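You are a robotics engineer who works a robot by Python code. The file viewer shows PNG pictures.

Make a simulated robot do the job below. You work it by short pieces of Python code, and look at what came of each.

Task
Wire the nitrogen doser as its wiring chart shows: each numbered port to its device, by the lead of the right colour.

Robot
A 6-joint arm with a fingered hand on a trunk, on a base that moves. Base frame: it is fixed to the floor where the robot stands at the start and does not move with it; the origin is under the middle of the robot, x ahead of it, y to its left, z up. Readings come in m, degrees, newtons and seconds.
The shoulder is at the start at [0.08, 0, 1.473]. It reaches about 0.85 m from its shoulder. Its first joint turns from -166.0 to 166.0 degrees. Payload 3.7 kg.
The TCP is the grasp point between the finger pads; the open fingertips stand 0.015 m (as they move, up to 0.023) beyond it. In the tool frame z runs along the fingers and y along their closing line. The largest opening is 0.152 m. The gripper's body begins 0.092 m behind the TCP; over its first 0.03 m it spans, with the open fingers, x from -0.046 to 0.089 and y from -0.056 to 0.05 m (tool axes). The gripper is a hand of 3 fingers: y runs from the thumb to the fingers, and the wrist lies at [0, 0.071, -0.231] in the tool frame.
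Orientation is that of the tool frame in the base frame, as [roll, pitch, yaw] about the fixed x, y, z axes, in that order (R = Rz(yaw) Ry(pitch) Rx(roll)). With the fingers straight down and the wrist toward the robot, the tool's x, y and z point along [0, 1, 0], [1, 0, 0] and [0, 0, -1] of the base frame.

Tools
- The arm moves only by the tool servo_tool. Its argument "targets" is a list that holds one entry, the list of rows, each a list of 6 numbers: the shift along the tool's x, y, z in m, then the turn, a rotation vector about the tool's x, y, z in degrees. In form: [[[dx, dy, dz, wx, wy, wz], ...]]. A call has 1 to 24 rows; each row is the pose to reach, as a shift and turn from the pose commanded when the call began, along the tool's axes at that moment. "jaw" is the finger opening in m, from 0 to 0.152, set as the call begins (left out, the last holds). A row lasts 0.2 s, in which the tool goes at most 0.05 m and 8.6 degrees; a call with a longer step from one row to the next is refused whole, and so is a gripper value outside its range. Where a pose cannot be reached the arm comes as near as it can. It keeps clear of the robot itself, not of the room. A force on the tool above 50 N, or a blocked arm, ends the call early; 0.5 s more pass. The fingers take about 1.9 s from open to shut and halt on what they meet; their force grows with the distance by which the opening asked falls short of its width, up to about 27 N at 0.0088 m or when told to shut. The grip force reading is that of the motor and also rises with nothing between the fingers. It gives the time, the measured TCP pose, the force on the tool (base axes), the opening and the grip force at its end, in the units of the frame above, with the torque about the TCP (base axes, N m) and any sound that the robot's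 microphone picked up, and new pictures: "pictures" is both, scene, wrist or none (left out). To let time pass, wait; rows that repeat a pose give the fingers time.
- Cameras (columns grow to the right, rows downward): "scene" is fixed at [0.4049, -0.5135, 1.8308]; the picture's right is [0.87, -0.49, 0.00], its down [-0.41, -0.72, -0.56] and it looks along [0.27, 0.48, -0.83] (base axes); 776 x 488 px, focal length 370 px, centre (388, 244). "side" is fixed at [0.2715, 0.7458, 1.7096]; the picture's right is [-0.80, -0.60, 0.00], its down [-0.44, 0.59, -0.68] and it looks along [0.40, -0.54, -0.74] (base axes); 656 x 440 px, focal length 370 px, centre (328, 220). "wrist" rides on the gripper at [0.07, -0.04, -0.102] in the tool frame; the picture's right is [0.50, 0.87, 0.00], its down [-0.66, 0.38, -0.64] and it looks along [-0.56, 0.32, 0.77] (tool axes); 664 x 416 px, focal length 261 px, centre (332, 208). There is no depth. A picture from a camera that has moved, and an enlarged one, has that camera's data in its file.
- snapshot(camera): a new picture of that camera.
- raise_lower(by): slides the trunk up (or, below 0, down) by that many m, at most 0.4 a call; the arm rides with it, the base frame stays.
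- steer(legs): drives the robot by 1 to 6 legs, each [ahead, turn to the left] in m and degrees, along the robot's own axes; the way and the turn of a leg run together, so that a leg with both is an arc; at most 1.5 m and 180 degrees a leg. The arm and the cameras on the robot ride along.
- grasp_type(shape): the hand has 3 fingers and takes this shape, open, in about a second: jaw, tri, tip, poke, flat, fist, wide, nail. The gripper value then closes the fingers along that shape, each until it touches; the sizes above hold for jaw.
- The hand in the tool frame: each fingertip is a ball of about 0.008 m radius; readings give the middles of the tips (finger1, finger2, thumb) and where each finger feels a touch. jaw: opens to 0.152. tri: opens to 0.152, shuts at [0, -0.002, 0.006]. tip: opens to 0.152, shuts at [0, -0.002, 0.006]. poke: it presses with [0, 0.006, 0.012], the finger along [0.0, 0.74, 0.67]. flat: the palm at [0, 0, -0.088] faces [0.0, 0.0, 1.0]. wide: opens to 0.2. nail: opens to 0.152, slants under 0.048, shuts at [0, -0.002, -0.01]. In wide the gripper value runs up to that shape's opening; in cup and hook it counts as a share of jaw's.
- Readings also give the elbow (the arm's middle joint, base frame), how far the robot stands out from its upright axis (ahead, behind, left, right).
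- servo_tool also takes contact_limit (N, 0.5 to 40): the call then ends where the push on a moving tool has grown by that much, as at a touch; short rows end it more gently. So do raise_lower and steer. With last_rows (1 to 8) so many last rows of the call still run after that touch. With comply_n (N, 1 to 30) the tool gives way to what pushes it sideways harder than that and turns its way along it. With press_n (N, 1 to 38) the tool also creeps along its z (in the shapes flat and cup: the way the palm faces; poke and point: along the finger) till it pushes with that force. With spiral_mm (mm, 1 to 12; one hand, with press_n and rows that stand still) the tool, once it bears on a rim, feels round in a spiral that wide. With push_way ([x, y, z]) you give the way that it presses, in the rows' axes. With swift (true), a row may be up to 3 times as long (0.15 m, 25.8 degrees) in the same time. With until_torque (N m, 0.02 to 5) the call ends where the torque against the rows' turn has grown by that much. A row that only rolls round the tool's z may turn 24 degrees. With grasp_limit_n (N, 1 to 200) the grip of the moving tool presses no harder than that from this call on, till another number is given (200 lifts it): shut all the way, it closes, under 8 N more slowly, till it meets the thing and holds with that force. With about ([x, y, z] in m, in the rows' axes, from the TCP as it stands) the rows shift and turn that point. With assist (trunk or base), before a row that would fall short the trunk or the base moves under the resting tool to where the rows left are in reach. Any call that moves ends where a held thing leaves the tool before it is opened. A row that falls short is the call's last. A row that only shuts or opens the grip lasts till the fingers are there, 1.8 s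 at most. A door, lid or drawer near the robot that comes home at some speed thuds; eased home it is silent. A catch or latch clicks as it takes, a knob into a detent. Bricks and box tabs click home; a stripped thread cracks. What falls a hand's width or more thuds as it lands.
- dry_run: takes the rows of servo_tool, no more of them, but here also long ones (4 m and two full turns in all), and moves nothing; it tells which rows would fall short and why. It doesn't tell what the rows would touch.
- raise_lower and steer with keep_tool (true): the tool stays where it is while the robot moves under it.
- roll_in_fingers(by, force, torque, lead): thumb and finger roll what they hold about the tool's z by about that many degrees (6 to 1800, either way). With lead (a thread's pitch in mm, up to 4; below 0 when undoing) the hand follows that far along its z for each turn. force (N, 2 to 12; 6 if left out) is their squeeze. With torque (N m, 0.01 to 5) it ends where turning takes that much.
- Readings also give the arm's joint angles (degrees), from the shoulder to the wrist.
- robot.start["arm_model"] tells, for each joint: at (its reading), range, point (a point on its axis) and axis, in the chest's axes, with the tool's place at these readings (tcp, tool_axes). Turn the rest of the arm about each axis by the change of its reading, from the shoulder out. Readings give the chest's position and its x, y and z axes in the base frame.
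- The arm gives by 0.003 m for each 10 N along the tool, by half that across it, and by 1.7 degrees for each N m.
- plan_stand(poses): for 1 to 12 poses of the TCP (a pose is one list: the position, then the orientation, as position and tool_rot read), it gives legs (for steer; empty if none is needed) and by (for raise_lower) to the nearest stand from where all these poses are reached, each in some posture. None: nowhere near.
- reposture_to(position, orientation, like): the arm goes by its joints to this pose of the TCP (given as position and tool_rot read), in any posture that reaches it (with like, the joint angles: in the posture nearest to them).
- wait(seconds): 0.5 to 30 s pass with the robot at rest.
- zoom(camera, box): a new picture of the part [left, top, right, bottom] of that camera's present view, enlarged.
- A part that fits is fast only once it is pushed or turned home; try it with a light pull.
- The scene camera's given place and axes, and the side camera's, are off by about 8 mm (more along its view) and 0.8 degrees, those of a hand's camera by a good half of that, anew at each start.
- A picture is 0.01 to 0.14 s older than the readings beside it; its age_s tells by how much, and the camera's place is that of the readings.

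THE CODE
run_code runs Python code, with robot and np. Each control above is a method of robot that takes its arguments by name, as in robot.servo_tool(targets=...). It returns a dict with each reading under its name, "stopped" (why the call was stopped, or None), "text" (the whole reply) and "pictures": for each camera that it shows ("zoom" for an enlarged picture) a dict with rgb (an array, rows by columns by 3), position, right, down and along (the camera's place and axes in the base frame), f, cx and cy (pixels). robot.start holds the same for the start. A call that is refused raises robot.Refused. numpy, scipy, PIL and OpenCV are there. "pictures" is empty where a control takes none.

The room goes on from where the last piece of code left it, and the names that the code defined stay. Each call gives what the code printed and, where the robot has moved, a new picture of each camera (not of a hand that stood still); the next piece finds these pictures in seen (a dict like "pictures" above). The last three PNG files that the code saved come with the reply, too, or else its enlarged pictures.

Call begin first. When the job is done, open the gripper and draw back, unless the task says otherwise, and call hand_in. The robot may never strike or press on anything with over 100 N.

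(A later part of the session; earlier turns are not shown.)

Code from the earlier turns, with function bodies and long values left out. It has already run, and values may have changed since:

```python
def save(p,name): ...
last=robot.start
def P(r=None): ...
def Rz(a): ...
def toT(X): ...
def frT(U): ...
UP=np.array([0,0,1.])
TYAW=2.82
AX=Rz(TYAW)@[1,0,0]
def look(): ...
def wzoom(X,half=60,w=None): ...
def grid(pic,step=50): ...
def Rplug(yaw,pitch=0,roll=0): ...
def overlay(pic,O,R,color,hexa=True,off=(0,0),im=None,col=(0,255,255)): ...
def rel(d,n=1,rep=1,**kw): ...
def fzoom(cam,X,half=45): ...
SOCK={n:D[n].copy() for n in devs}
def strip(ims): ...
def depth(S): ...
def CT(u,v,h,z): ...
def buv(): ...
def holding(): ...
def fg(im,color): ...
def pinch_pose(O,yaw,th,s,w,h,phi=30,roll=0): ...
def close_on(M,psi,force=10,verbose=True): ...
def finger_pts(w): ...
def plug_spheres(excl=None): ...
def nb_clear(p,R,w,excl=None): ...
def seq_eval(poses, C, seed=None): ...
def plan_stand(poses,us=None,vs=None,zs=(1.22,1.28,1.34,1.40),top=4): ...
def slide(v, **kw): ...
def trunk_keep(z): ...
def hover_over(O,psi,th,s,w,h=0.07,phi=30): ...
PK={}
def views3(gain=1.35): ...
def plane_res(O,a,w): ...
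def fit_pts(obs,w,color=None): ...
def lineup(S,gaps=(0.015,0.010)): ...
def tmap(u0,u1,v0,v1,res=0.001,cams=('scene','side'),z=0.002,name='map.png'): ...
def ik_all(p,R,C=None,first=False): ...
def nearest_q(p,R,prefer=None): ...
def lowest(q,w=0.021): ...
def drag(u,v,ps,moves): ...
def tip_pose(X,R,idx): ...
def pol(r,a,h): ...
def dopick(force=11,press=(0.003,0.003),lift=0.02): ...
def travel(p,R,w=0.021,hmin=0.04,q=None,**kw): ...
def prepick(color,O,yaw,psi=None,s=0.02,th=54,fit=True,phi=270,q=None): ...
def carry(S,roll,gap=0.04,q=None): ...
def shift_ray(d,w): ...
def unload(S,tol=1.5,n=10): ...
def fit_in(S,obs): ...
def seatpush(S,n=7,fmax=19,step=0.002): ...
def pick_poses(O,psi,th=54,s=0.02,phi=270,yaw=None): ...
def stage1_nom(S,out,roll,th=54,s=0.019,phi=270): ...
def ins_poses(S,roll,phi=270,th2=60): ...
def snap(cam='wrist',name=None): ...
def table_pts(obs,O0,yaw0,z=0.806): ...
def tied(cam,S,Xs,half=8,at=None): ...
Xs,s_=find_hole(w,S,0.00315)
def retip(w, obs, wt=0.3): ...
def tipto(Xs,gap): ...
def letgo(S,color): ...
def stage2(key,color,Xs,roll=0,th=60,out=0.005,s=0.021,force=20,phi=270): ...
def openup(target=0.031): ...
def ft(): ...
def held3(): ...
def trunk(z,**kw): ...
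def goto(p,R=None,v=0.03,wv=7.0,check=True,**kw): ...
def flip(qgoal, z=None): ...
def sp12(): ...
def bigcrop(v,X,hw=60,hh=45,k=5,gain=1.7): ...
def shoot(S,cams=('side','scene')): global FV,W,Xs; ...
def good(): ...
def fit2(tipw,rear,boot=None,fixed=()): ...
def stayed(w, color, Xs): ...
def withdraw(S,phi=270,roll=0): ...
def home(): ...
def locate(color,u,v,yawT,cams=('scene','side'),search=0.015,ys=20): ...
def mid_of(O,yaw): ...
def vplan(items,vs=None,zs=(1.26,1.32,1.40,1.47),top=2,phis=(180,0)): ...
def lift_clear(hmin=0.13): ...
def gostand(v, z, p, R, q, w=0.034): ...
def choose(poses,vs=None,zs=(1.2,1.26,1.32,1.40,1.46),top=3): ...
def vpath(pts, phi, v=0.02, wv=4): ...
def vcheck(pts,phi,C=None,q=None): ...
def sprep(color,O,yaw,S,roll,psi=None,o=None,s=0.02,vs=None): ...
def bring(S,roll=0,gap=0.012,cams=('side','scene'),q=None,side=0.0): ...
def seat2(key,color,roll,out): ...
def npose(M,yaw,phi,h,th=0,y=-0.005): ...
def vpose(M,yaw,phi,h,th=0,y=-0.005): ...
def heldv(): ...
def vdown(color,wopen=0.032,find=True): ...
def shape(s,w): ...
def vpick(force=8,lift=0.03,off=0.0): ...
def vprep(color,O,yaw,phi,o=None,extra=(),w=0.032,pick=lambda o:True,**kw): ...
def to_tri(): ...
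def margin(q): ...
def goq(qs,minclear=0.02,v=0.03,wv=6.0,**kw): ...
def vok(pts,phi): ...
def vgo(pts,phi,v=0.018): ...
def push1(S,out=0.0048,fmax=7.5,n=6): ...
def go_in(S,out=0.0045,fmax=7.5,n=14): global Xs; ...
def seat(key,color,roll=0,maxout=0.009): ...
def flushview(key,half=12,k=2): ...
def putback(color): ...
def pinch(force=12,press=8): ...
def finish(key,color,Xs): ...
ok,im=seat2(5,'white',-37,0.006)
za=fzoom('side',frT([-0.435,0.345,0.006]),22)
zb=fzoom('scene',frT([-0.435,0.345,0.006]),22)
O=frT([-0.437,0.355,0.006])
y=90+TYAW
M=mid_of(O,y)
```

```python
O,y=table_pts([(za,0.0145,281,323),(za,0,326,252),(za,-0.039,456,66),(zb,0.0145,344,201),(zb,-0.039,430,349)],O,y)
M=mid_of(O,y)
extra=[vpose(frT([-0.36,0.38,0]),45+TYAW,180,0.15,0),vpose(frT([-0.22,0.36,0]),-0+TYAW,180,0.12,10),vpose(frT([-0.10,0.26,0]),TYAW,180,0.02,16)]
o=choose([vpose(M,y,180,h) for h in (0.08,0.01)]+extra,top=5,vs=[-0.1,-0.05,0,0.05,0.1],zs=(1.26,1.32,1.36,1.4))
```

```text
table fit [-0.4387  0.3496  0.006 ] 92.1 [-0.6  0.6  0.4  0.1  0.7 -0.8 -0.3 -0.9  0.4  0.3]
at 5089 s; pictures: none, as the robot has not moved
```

```python
o1=choose([vpose(M,y,180,h) for h in (0.08,0.01)],top=4,vs=[-0.05,0,0.05,0.1],zs=(1.26,1.32,1.36,1.4))
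print('land')
o2=choose(extra[1:],top=6,vs=[-0.1,-0.05,0,0.05,0.1,0.15,0.2,0.25],zs=(1.26,1.32,1.36,1.4))
```

```text
(np.float64(29.0), np.float64(-0.663), 0.05, 1.4, 32, 0.1802, 0.084) [  35.   -7.  114.  -32.  -83. -128.] [  35.   -7.   99.  -34.  -70. -119.]
(np.float64(28.7), np.float64(-0.663), 0, 1.4, 30, 0.1802, 0.084) [  30.    0.  107.  -34.  -85. -123.] [  30.   -0.   92.  -36.  -73. -114.]
(np.float64(27.9), np.float64(-0.663), -0.05, 1.4, 29, 0.1802, 0.084) [  26.    7.   98.  -36.  -86. -119.] [  26.    7.   82.  -37.  -74. -110.]
(np.float64(25.9), np.float64(-0.663), 0.1, 1.4, 27, 0.1802, 0.084) [  43.  -13.  120.  -29.  -78. -134.] [  43.  -14.  105.  -31.  -65. -126.]
land
(np.float64(3.1), np.float64(-0.663), 0.25, 1.36, 5, 0.1433, 0.0483) [  75.   23.   92.  -44. -110.  -89.] [ 89.  43.  32. -44. -67. -68.]
(np.float64(0.3), np.float64(-0.663), 0.2, 1.36, 2, 0.1433, 0.0483) [  69.   26.   88.  -45. -113.  -84.] [ 83.  45.  28. -45. -70. -63.]
at 5089 s; pictures: none, as the robot has not moved
```

```python
land=[vpose(frT([-0.20,0.30,0]),15+TYAW,180,0.06,10),vpose(frT([-0.10,0.26,0]),5+TYAW,180,0.02,16)]
o2=choose(land,top=8,vs=[0,0.05,0.1,0.15,0.2,0.25,0.3,0.35,0.4],zs=(1.26,1.32,1.36,1.4))
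```

```text
(np.float64(27.8), np.float64(-0.663), 0.35, 1.32, 30, 0.1481, 0.0513) [  99.   21.   90.  -32.  -85. -116.] [101.  40.  47. -38. -65. -91.]
(np.float64(24.0), np.float64(-0.663), 0.3, 1.32, 26, 0.1464, 0.0513) [  92.   20.   92.  -35.  -89. -110.] [ 96.  38.  51. -39. -70. -87.]
(np.float64(21.9), np.float64(-0.663), 0.4, 1.32, 24, 0.1492, 0.0513) [ 106.   23.   87.  -29.  -81. -120.] [107.  44.  39. -37. -59. -93.]
(np.float64(21.8), np.float64(-0.663), 0.4, 1.26, 24, 0.1002, 0.0513) [ 106.   26.   96.  -29.  -91. -126.] [ 107.   42.   57.  -33.  -71. -103.]
(np.float64(20.7), np.float64(-0.663), 0.25, 1.36, 22, 0.1492, 0.0513) [  85.   19.   85.  -38.  -87. -100.] [ 90.  40.  37. -43. -65. -75.]
(np.float64(20.3), np.float64(-0.663), 0.25, 1.32, 22, 0.1467, 0.0513) [  85.   20.   92.  -38.  -93. -105.] [ 90.  37.  52. -40. -74. -83.]
(np.float64(18.8), np.float64(-0.663), 0.2, 1.36, 20, 0.1492, 0.0513) [ 78.  20.  83. -39. -90. -95.] [ 84.  41.  35. -44. -68. -70.]
(np.float64(18.6), np.float64(-0.663), 0.3, 1.36, 20, 0.1492, 0.0513) [  92.   19.   85.  -35.  -83. -106.] [ 96.  41.  35. -43. -61. -79.]
at 5089 s; pictures: none, as the robot has not moved
```

```python
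im=vprep('white',O,y,180,o=o1[3],w=0.024)
w=look();ZW=wzoom(O-0.012*(Rz(y)@[1,0,0]),70,w)
save(grid(overlay(ZW,O,Rplug(y),'white')),'t.png');print(toT(PK['O']),PK['yaw'])
```

```text
base [-0.668  0.109 90.08 ] 
wrist fit [4.6 5.1] 92.3 0.0
fit not used
[-0.4387  0.3496  0.006 ] 92.12080159277018
at 5114 s; pictures: scene, wrist, side, t.png
```

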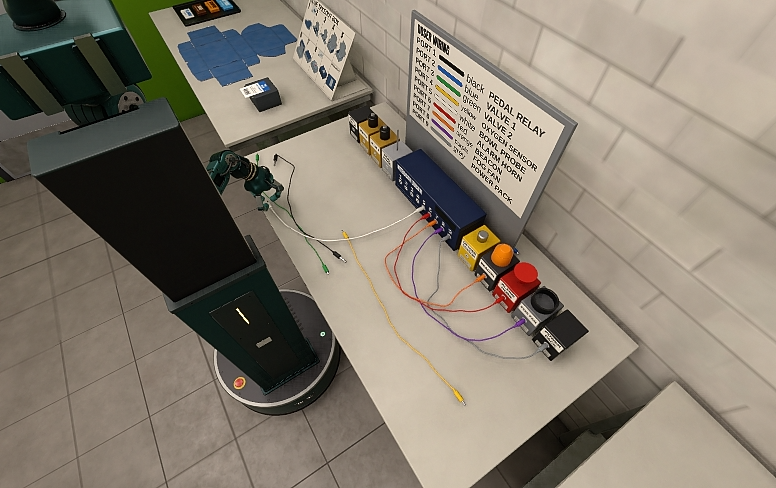

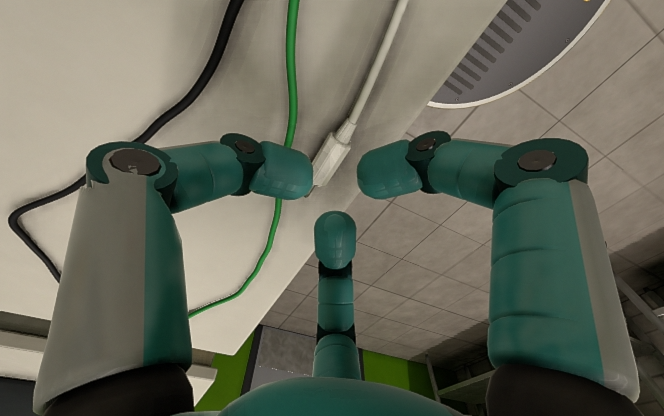

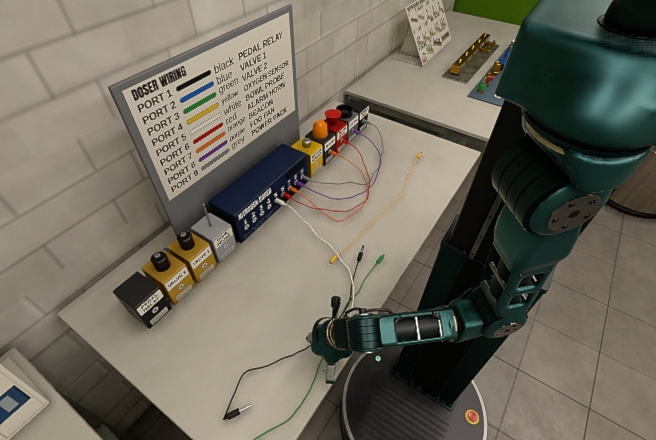

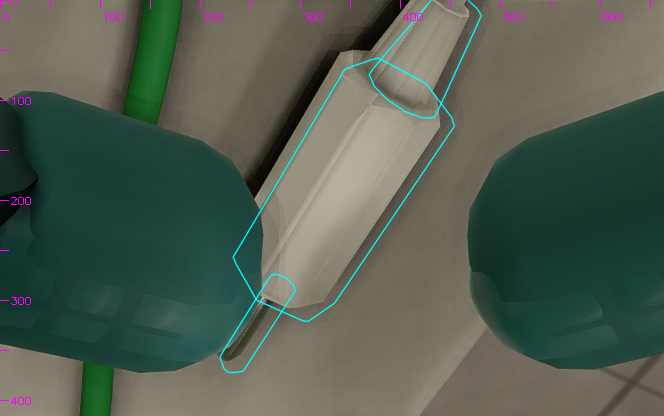

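```python
O,y=table_pts([(ZW,0.0145,226,357),(ZW,-0.028,397,80)],O,y);PK['O']=O;PK['yaw']=y
print(vpick())
```

```text
table fit [-0.4376  0.3485  0.006 ] 92.6 [-0.1  0.3  0.1 -0.2]
w 0.016 gf 7.9 F [1.5, -0.5, 4.1] touch [1, 1, 1] [[11.9, 7.0, -10.9], [-11.0, 5.5, -11.2], [0.7, -16.4, -9.9]] h [ 9.7 10.   8.7]
w 0.0158 gf 8.0 F [-0.2, -0.3, -0.8] touch [1, 1, 1] [[11.9, 7.0, -10.9], [-11.0, 5.5, -11.2], [0.7, -16.4, -9.9]] h [38.2 38.5 37.2]
True
at 5121 s; pictures: scene, wrist, side
```

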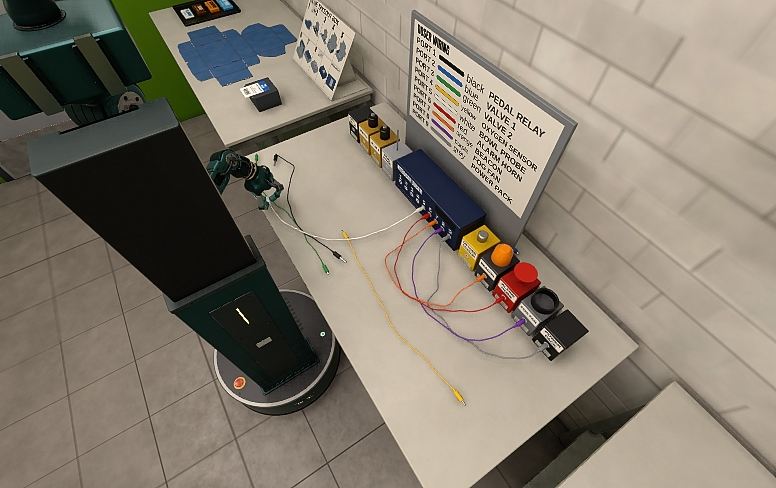

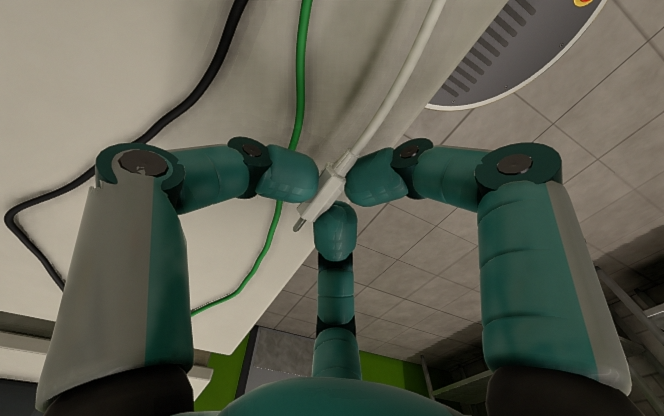

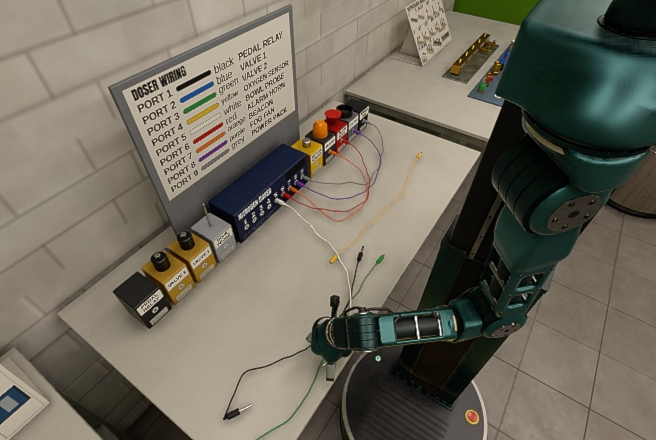

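```python
pts=[(-0.41,0.35,0.13,85,0),(-0.34,0.41,0.17,70,0)]
vcheck(pts,180)
ok=vgo(pts,180)
if ok:
    slide(0.35,keep_tool=True);ft();print(last['joint angles'],toT(P()))
    vcheck([(-0.26,0.46,0.16,55,5),(-0.18,0.47,0.13,45,8)],180)
    vcheck([(-0.18,0.47,0.06,45,8),(-0.14,0.40,0.045,30,14),(-0.11,0.32,0.035,15,16),(-0.10,0.26,0.022,5,16)],180,C=CT(*buv(),1.32))
```

```text
(-0.41, 0.35, 0.13) [48, -6, 0, 125, -28, -89, -140] err 0.0000 margin 22 (0.204, 'table')
(-0.34, 0.41, 0.17) [46, 14, 0, 109, -36, -101, -130] err 0.0000 margin 14 (0.2294, 'table')
(-0.41, 0.35, 0.13) F [-0.2, -0.2, -0.2] gf 8.4 [48, -6, 0, 124, -28, -89, -140]
(-0.34, 0.41, 0.17) F [0.5, -0.4, -0.1] gf 8.3 [47, 14, 0, 110, -35, -100, -130]
base [-0.659  0.346 88.78 ] 
w 0.0149 gf 7.1 F [-0.4, 0.5, 0.4] touch [1, 1, 1] [[11.9, 7.0, -10.9], [-11.0, 5.5, -11.2], [0.7, -16.4, -9.9]] h [170.1 170.4 169. ]
[88.8, -1.7, 0.0, 129.5, -13.1, -89.9, -163.7] [-0.3435  0.4046  0.1592]
(-0.26, 0.46, 0.16) [79, 10, 0, 112, -24, -89, -140] err 0.0000 margin 26 (0.2177, 'devL')
(-0.18, 0.47, 0.13) [79, 21, 0, 89, -28, -80, -124] err 0.0000 margin 35 (0.139, 'devL')
(-0.18, 0.47, 0.06) [78, 21, 0, 91, -28, -82, -125] err 0.0000 margin 33 (0.1283, 'table')
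(-0.14, 0.4, 0.045) [87, 24, 0, 81, -30, -75, -113] err 0.0000 margin 40 (0.1042, 'table')
(-0.11, 0.32, 0.035) [95, 31, 0, 67, -34, -71, -102] err 0.0000 margin 44 (0.0668, 'devL')
(-0.1, 0.26, 0.022) [100, 38, 0, 51, -37, -67, -92] err 0.0000 margin 48 (0.0497, 'devL')
at 5131 s; pictures: scene, wrist, side
```

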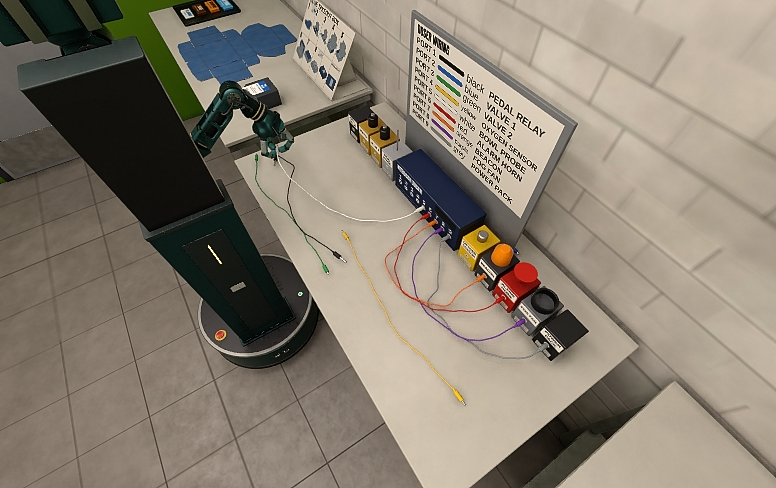

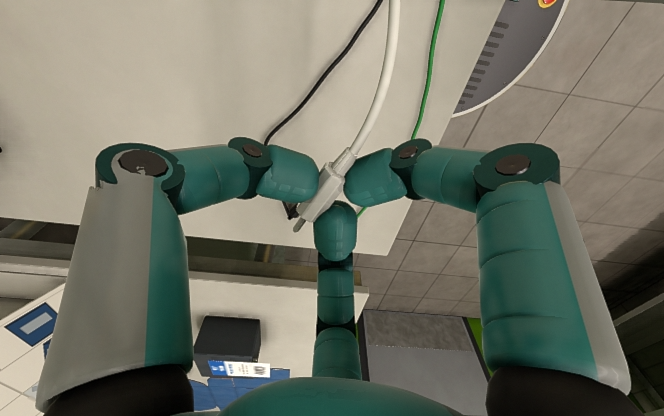

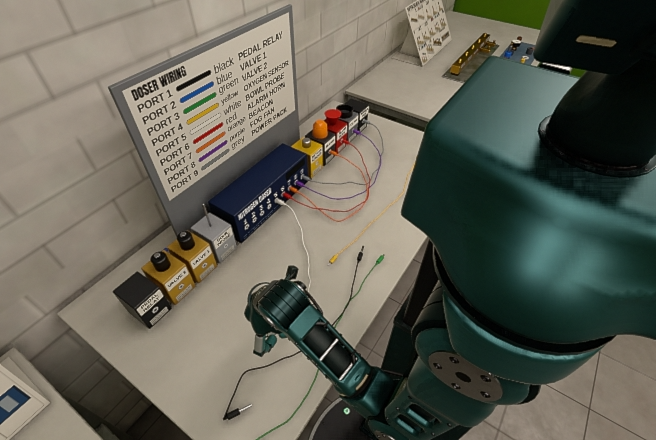

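```python
ok=vgo([(-0.27,0.41,0.15,60,5)],180)
if ok:
    trunk(1.32)
    ok=vgo([(-0.21,0.40,0.05,40,10),(-0.15,0.35,0.04,15,14),(-0.115,0.30,0.03,0,16),(-0.10,0.275,0.022,-3,16)],180)
print(ok)
```

```text
(-0.27, 0.41, 0.15) F [-0.4, 0.9, -1.1] gf 7.9 [88, 7, 0, 115, -16, -84, -151]
(-0.21, 0.4, 0.05) F [0.6, 0.2, 0.0] gf 7.9 [88, 14, 0, 98, -25, -80, -128]
(-0.15, 0.35, 0.04) F [0.1, -0.4, -0.3] gf 8.0 [92, 25, 0, 78, -35, -79, -103]
(-0.115, 0.3, 0.03) F [0.3, 0.6, -0.1] gf 7.3 [96, 35, 0, 58, -39, -76, -87]
(-0.1, 0.275, 0.022) F [0.3, 0.1, -0.1] gf 7.9 [97, 41, 0, 46, -41, -72, -81]
True
at 5140 s; pictures: scene, wrist, side
```

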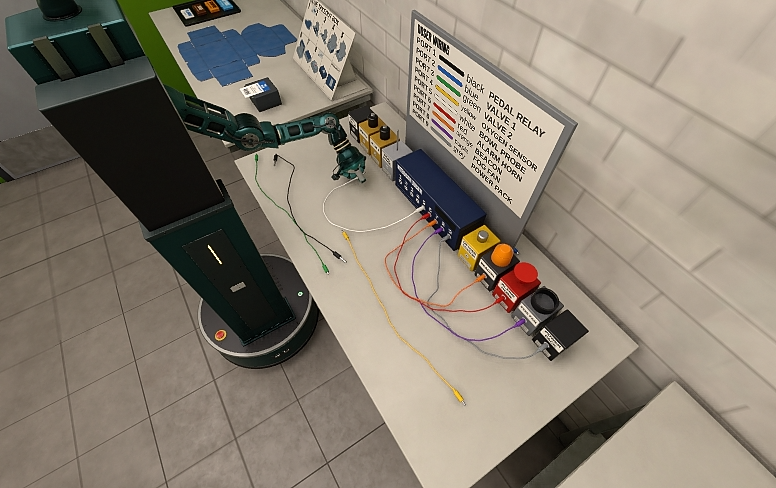

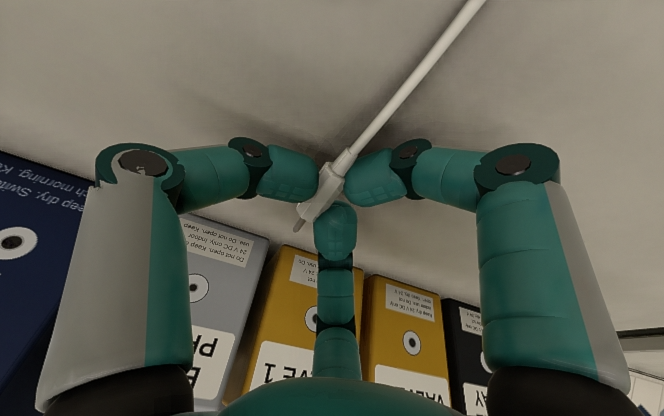

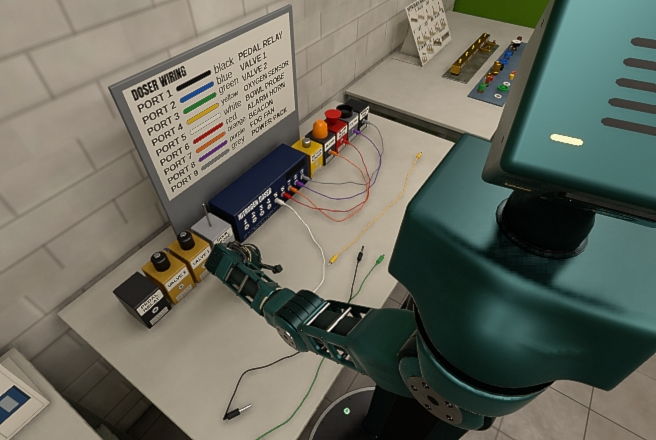

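```python
O,y,im=vdown('white')
O=frT([-0.087,0.275,0.006]);y=TYAW
w=look();ZW=wzoom(O-0.012*(Rz(y)@[1,0,0]),55,w)
save(grid(overlay(ZW,O,Rplug(y),'white')),'t.png')
```

```text
down [ 8.4 15.8 11.3] True
grip w 0.0315 gf 0.0 sep 42.0 touch None F [0.4, 0.3, 0.3] 
white [-0.0874  0.2779  0.006 ] -3.7 0.0
at 5147 s; pictures: scene, wrist, side, t.png
```

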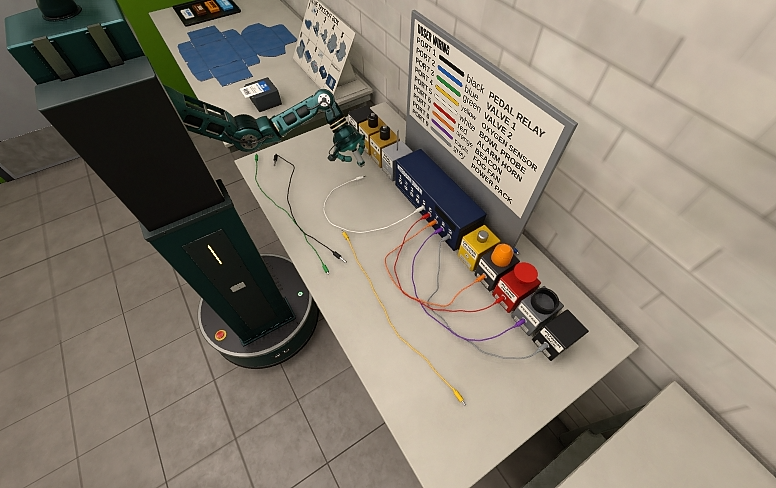

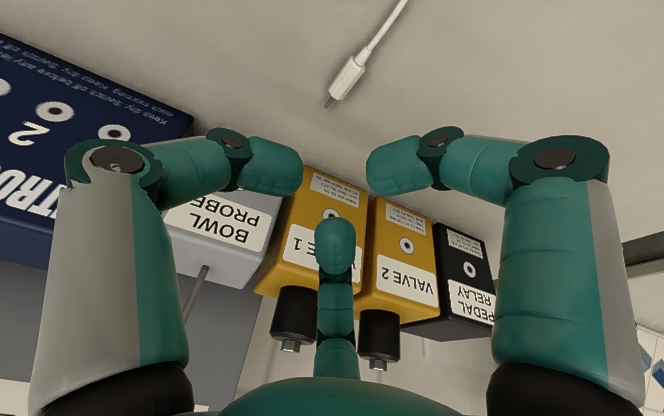

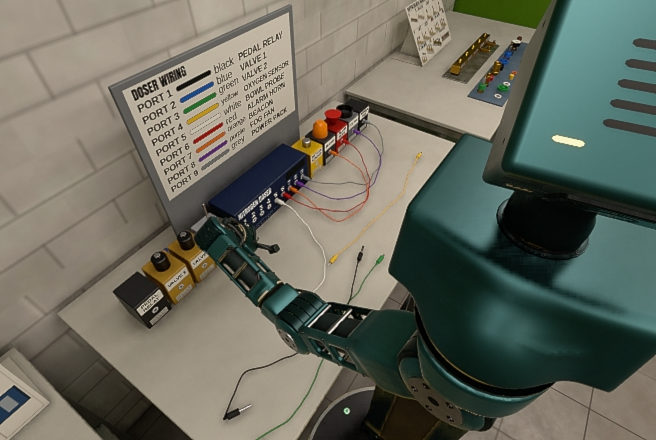

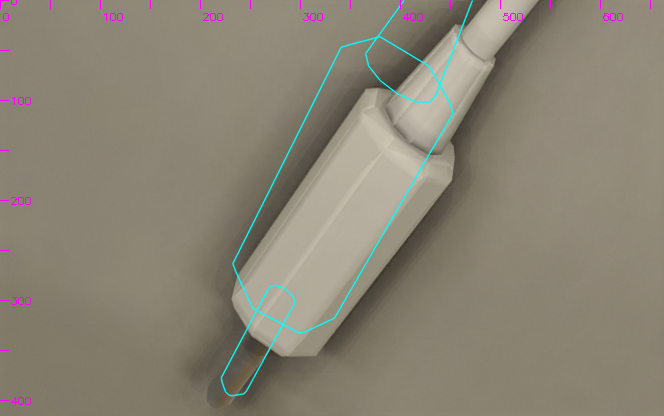

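```python
O,y=table_pts([(ZW,0.0145,216,403),(ZW,-0.028,416,124),(ZW,-0.039,477,42)],O,y)
S=SOCK['probe'];to_tri();im=sprep('white',O,y,S,0)
w=look();ZW=wzoom(O-0.012*(Rz(y)@[1,0,0]),70,w)
save(grid(overlay(ZW,O,Rplug(y),'white')),'t.png');print(toT(PK['O']),PK)
```

```text
table fit [-0.0834  0.2757  0.006 ] -3.8 [-0.5  0.8 -0.1  0.3  0.5 -0.8]
(np.float64(25.2), np.float64(-0.659), np.float64(-0.1), 1.2, 27, 0.0443, 0.0074) [  46.   26.   82.  -76.  -44. -113.] [  56.   32.   61. -104.  -33.  -80.]
(np.float64(25.1), np.float64(-0.659), np.float64(-0.1), 1.26, 26, 0.0443, 0.0074) [ 46.  25.  71. -89. -42. -95.] [  56.   35.   41. -124.  -40.  -55.]
(np.float64(19.5), np.float64(-0.659), np.float64(0.35), 1.26, 20, 0.0443, 0.0074) [113.  10.  94.  70. -26. 114.] [114.  27.  57. 122. -30.  58.]
base [-0.667 -0.103 89.38 ] 
wrist fit: moved(a,l) [ 4.1 -0.5] yaw -5.4 score 0.01
[47.9, 27.2, 0.0, 70.3, -86.9, -41.5, -97.3]
[-0.0834  0.2757  0.006 ] {'O': array([0.8365, 0.4098, 0.806 ]), 'yaw': np.float64(-3.824593298379171), 'psi': np.float64(2.82), 's': 0.02, 'w': 0.021, 'th': 54, 'rl': 0, 'phi': 180}
at 5165 s; pictures: scene, wrist, side, t.png
```

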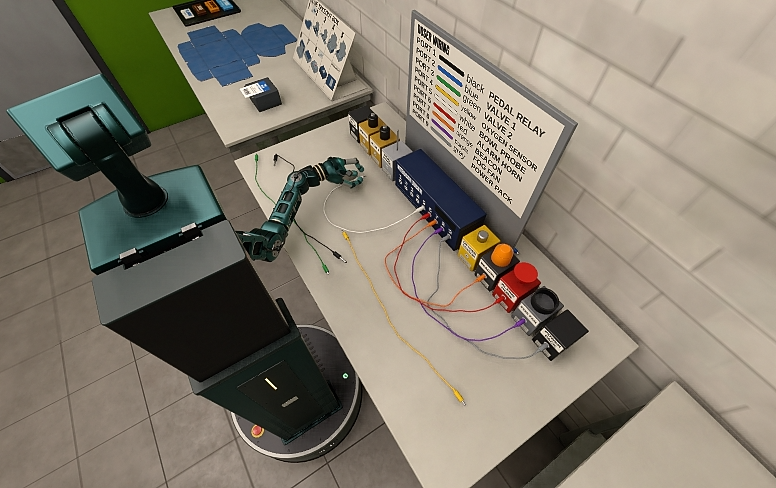

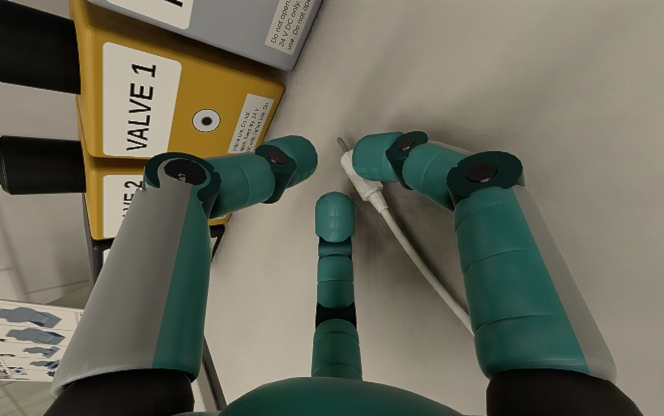

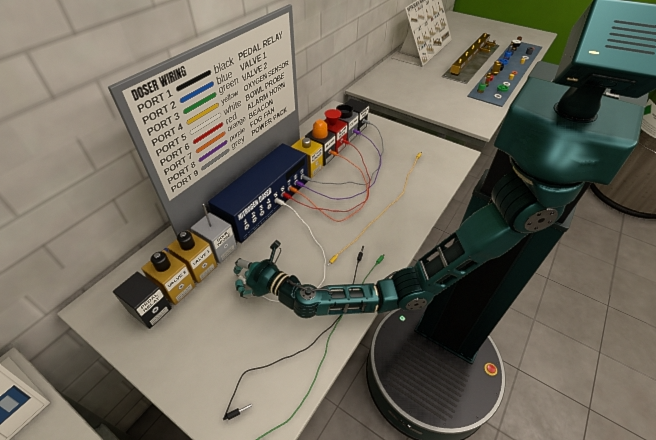

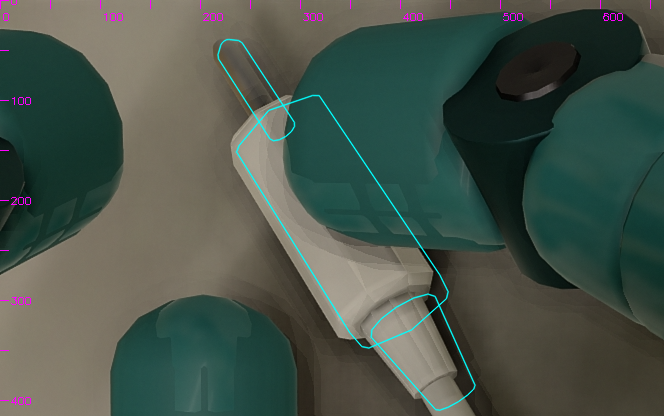

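```python
O,y=table_pts([(ZW,0.0145,220,41),(ZW,-0.028,391,308),(ZW,-0.039,437,385)],O,y);PK['O']=O;PK['yaw']=y
if pinch(): print(bring(S,0,cams=('side','scene'),side=0.0))
```

```text
table fit [-0.0815  0.2762  0.006 ] -4.0 [-0.5 -0.5 -0.2  0.   0.5  0.4]
w 0.017 gf 0.1 F [0.0, 0.5, 6.3] touch [1, 1, 0] [[13.8, 8.0, 5.8], [-14.4, 7.8, 6.4], [-0.1, -17.2, 5.9]] h [ 9.3  9.1 29.8]
w 0.0069 gf 12.0 F [0.7, -0.5, 8.2] touch [1, 1, 1] [[10.9, 5.9, 5.6], [-11.8, 6.6, 4.6], [-0.5, -3.5, 3.5]] h [ 9.7  9.8 18.6]
w 0.0061 gf 11.5 F [-0.1, -0.2, -0.1] touch [1, 1, 1] [[10.9, 5.9, 5.6], [-12.4, 6.7, 4.6], [0.2, -2.3, 2.8]] h [26.3 26.1 34.5]
grip w 0.0065 gf 11.9 sep 23.2 touch [1, 1, 1] F [0.4, -0.5, -0.5] 
grip w 0.006 gf 11.3 sep 23.2 touch [1, 1, 1] F [0.1, -0.7, 0.6] 
wrist hole 0.95 [-0.  -0.7  0.1]
side hole score 0.97 [ 0.  -0.2  1.4]
scene hole score 0.96 [-0.  -2.6  1.7]
nominal tip px [[264.0, 108.0], [444.0, 297.0], [207.0, 269.0]]
True
at 5178 s; pictures: scene, wrist, side, v0.png, v1.png, v2.png
```

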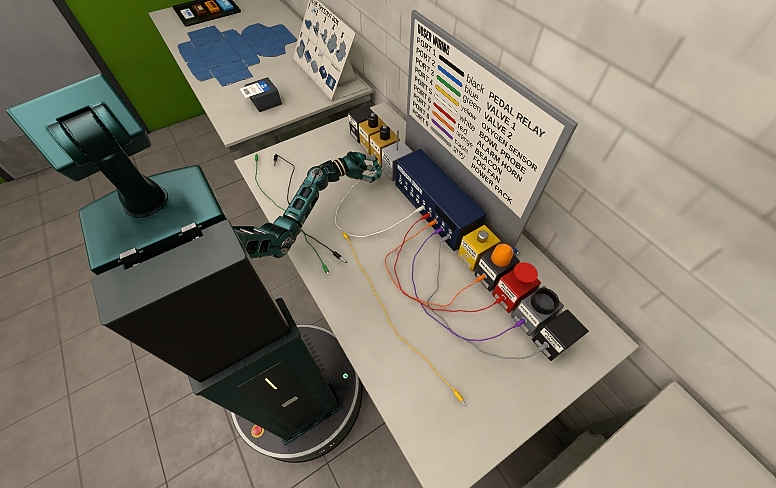

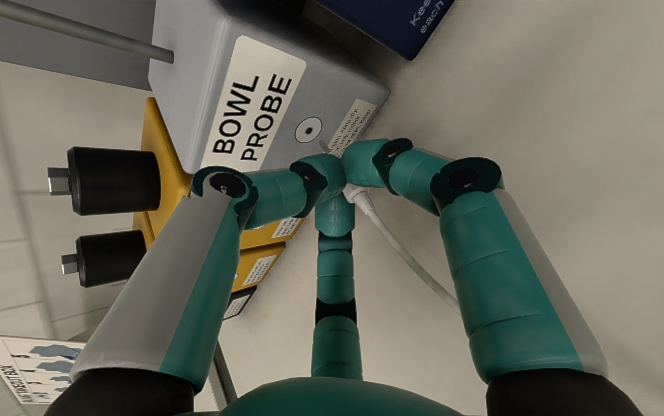

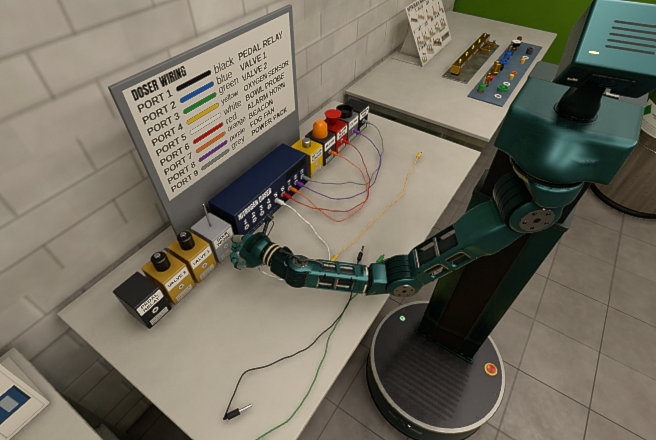

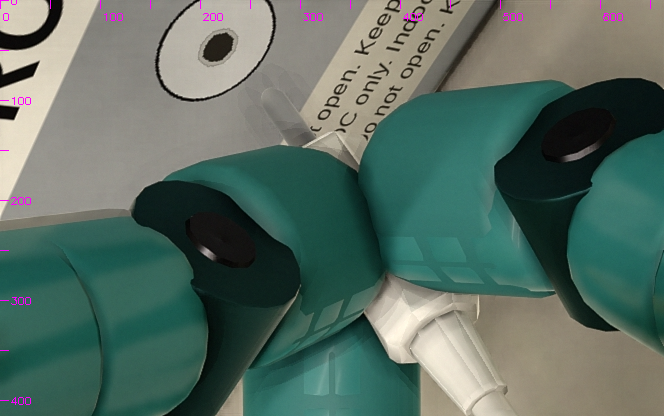

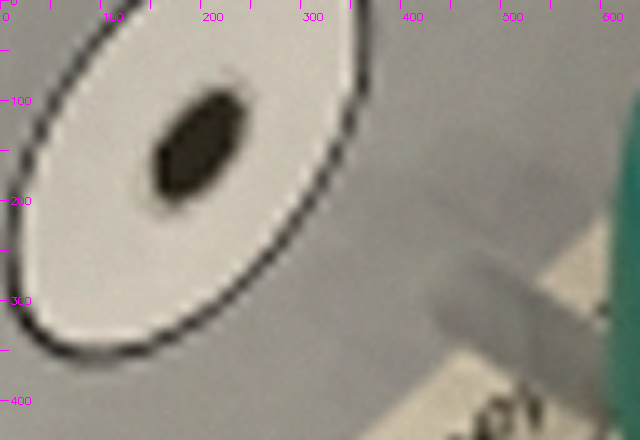

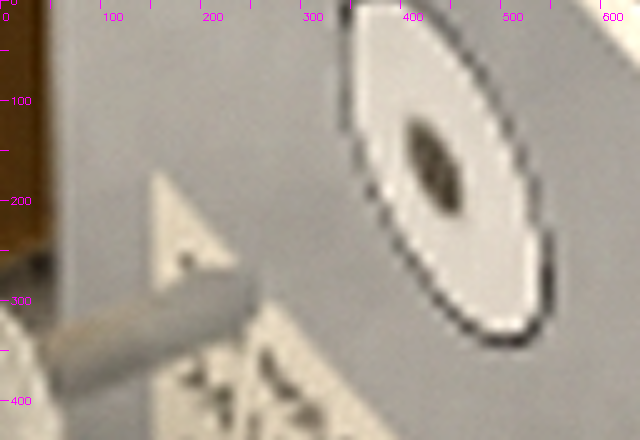

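```python
ov=fit2((266,90),(437,327),(487,403),fixed=[(0,432,278),(1,258,284)])
ims=go_in(S,out=0.0056,fmax=7);save(strip([ov]+ims),'t.png');print(depth(Xs))
```

```text
res [ 0.3  0.5 -0.4  0.3  0.4 -0.4 -0.3 -0.6  0.4  0.   0.3  0.  -0.8] yaw,pitch [ 2.7 -3.3] lat,up,skew,s [  1.1   3.7  -2.3 -21.8]
grip w 0.0059 gf 11.9 sep 23.2 touch [1, 1, 1] F [-0.4, 0.9, 0.1] 
aim: hole score 0.96 seen-nominal [-0.  -0.7  0.3] gap 5.4 err(l,up) [-0.68  1.34] axis [ 2.7 -0.5]
aim: hole score 0.95 seen-nominal [-0.  -0.7  0.2] gap 6.1 err(l,up) [ 0.64 -0.  ] axis [ 2.7 -0.4]
aim: hole score 0.96 seen-nominal [-0.  -0.7  0.2] gap 5.9 err(l,up) [0.59 0.15] axis [ 2.7 -0.4]
front-to-face 14.4 F(a,l,u) [ 0.2 -0.1  0. ] w 0.0061 11.1 {} 
front-to-face 12.5 F(a,l,u) [ 0.4 -0.1  0.8] w 0.0061 12.3 {} 
front-to-face 10.7 F(a,l,u) [-0.2  0.1  0. ] w 0.0061 11.8 {} 
front-to-face 10.0 F(a,l,u) [-1.8  0.1 -0.6] w 0.0062 12.5 {} 
front-to-face 10.0 F(a,l,u) [-2.7 -1.1  0.9] w 0.0062 11.7 {} 
front-to-face 9.0 F(a,l,u) [-3.9 -0.3 -0.3] w 0.0062 11.9 {} 
front-to-face 7.4 F(a,l,u) [-3.4 -0.9 -0.2] w 0.0064 12.0 {} 
front-to-face 5.3 F(a,l,u) [-4.4 -0.2  0. ] w 0.0065 12.3 {} 
grip w 0.0065 gf 12.3 sep 21.6 touch [1, 1, 1] F [-4.4, -0.4, 0.0] 
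-0.005284915244335311
at 5193 s; pictures: scene, wrist, side, t.png
```

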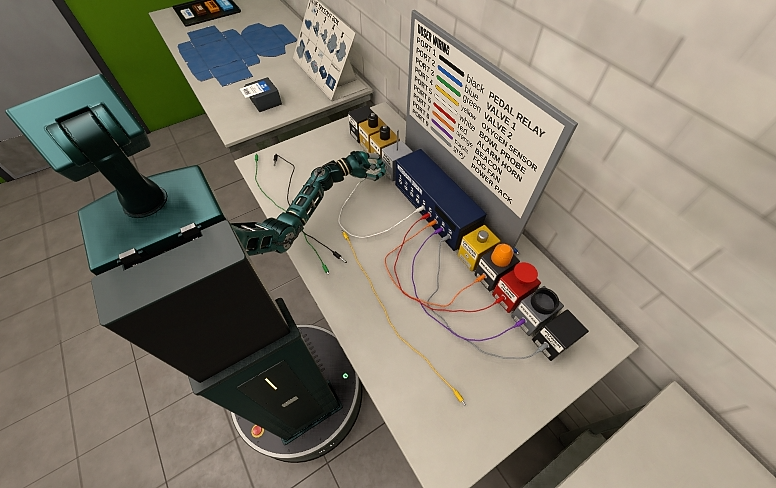

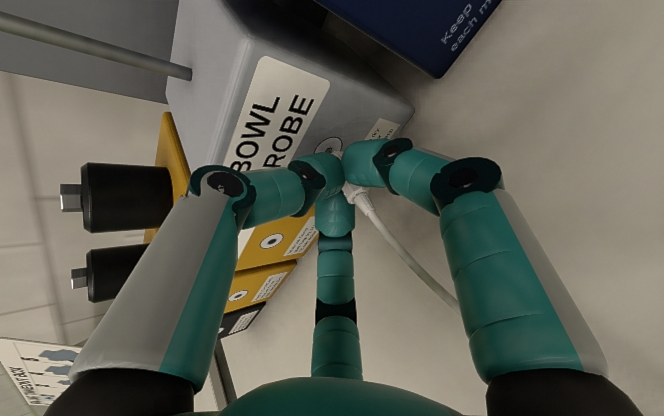

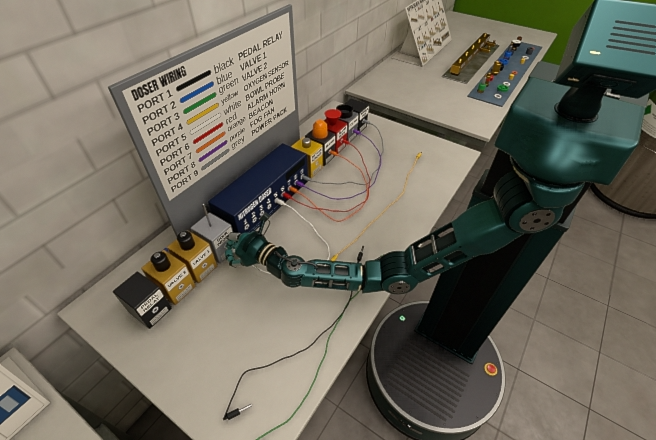

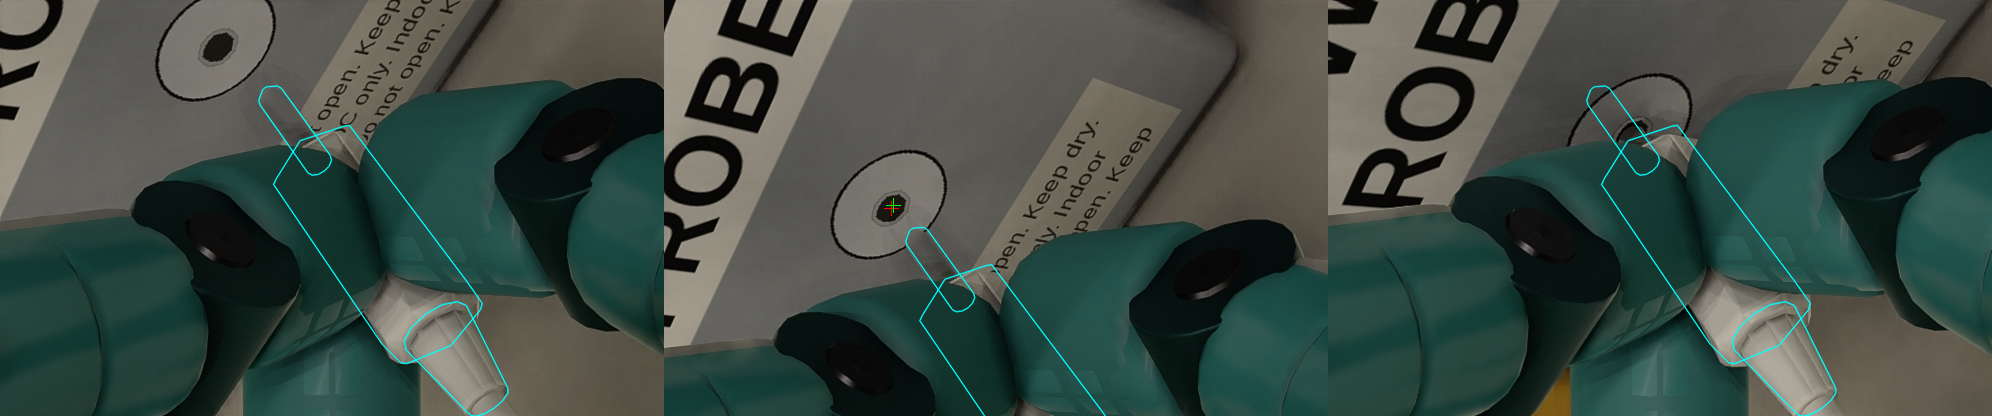

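```python
w=letgo(Xs,'white');save(strip([overlay(w,Xs-AX*0.0055,Rplug(TYAW),'white')]),'t.png')
```

```text
grip w 0.006 gf 11.3 sep 21.6 touch [1, 1, 1] F [-0.7, -0.3, -0.7] 
grip w 0.0131 gf 0.1 sep 27.7 touch [1, 1, 0] F [-0.9, 0.4, 0.4] 
grip w 0.014 gf 0.0 sep 27.2 touch [1, 1, 0] F [0.7, -0.6, -0.1] 
grip w 0.0215 gf 0.1 sep 33.1 touch None F [0.5, 0.6, 0.9]
at 5199 s; pictures: scene, wrist, side, t.png
```

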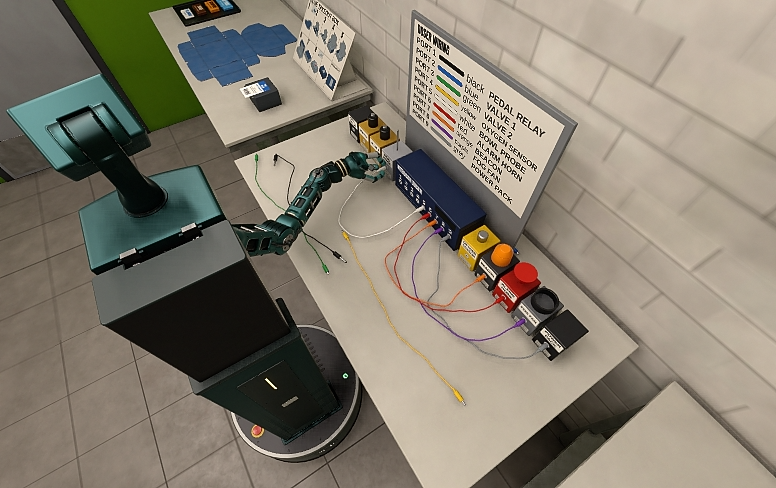

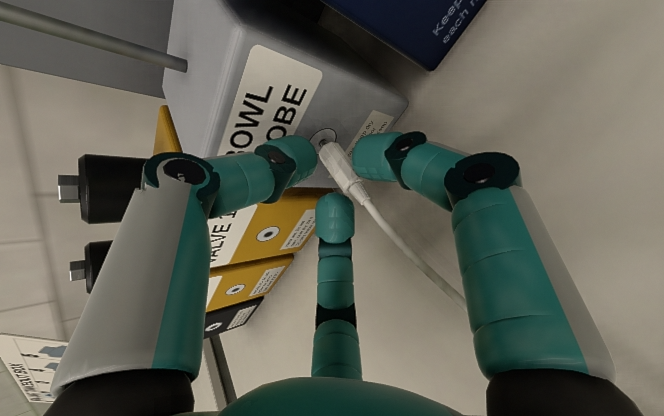

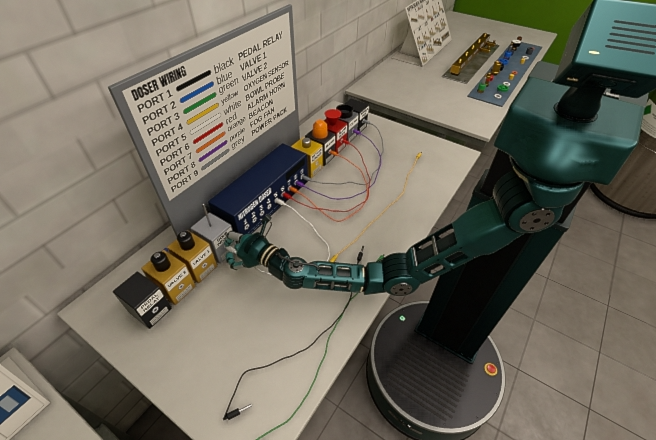

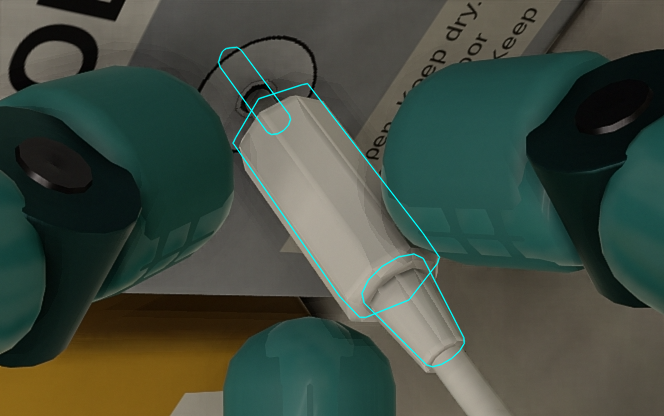

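```python
ok,im=seat2('probe','white',0,0.006);print(ok);save(im,'t0.png')
if ok:
    withdraw(Xs,270,0); rel(UP*0.06-AX*0.05,n=4); home(); save(flushview('probe'),'t.png'); tmap(-0.5,0.1,-0.64,0.68,res=0.001)
```

```text
clear (0.0085, 'devL', 12) (173.3, 32.6, 6.5)
grip w 0.0217 gf 0.1 sep 33.1 touch None F [-0.5, -0.1, 0.5] 
grip w 0.0101 gf 8.3 sep 22.6 touch [1, 1, 1] F [0.8, -0.3, 1.3] 
grip w 0.0085 gf 19.7 sep 21.9 touch [1, 1, 1] F [2.9, 0.0, 0.3] 
[[-32.3, -10.4, -3.4], [-33.7, 11.5, -2.8], [-24.7, 0.0, 12.0]]
[-29.7   0.7   2.2] F [-3.7 -0.5  1.9] w 0.009 20.8 [1, 1, 1] [] 
[-29.1   1.1   2.5] F [-5.  -0.6  1.5] w 0.0095 19.7 [1, 1, 1] [] 
[-27.1   0.6   3.3] F [-8.7  0.   2.2] w 0.0096 19.6 [1, 1, 1] [] 
[-26.9   0.4   1.8] F [-10.4  -1.1   1.6] w 0.0095 19.7 [1, 1, 1] [] 
[-26.4   0.4   1.7] F [-12.1  -0.2   2.3] w 0.0098 20.0 [1, 1, 1] [] 
[-23.1  -0.3   2.8] F [-11.2  -0.2   1.6] w 0.0098 20.1 [1, 1, 1] ['heard: snap'] 
press [-22.6   0.5   3.1] [-12.8  -1.2   0.5] []
pull [-24.2  -0.7   2. ] [3.  1.3 0.9]
grip w 0.0187 gf 0.0 sep 31.3 touch None F [0.5, 0.6, -0.1] 
True
grip w 0.0187 gf 0.1 sep 31.3 touch None F [0.4, -0.6, 0.4] 
F [0.9, -0.1, 0.1] None
at 5232 s; pictures: scene, wrist, side, t0.png, t.png, map.png
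```

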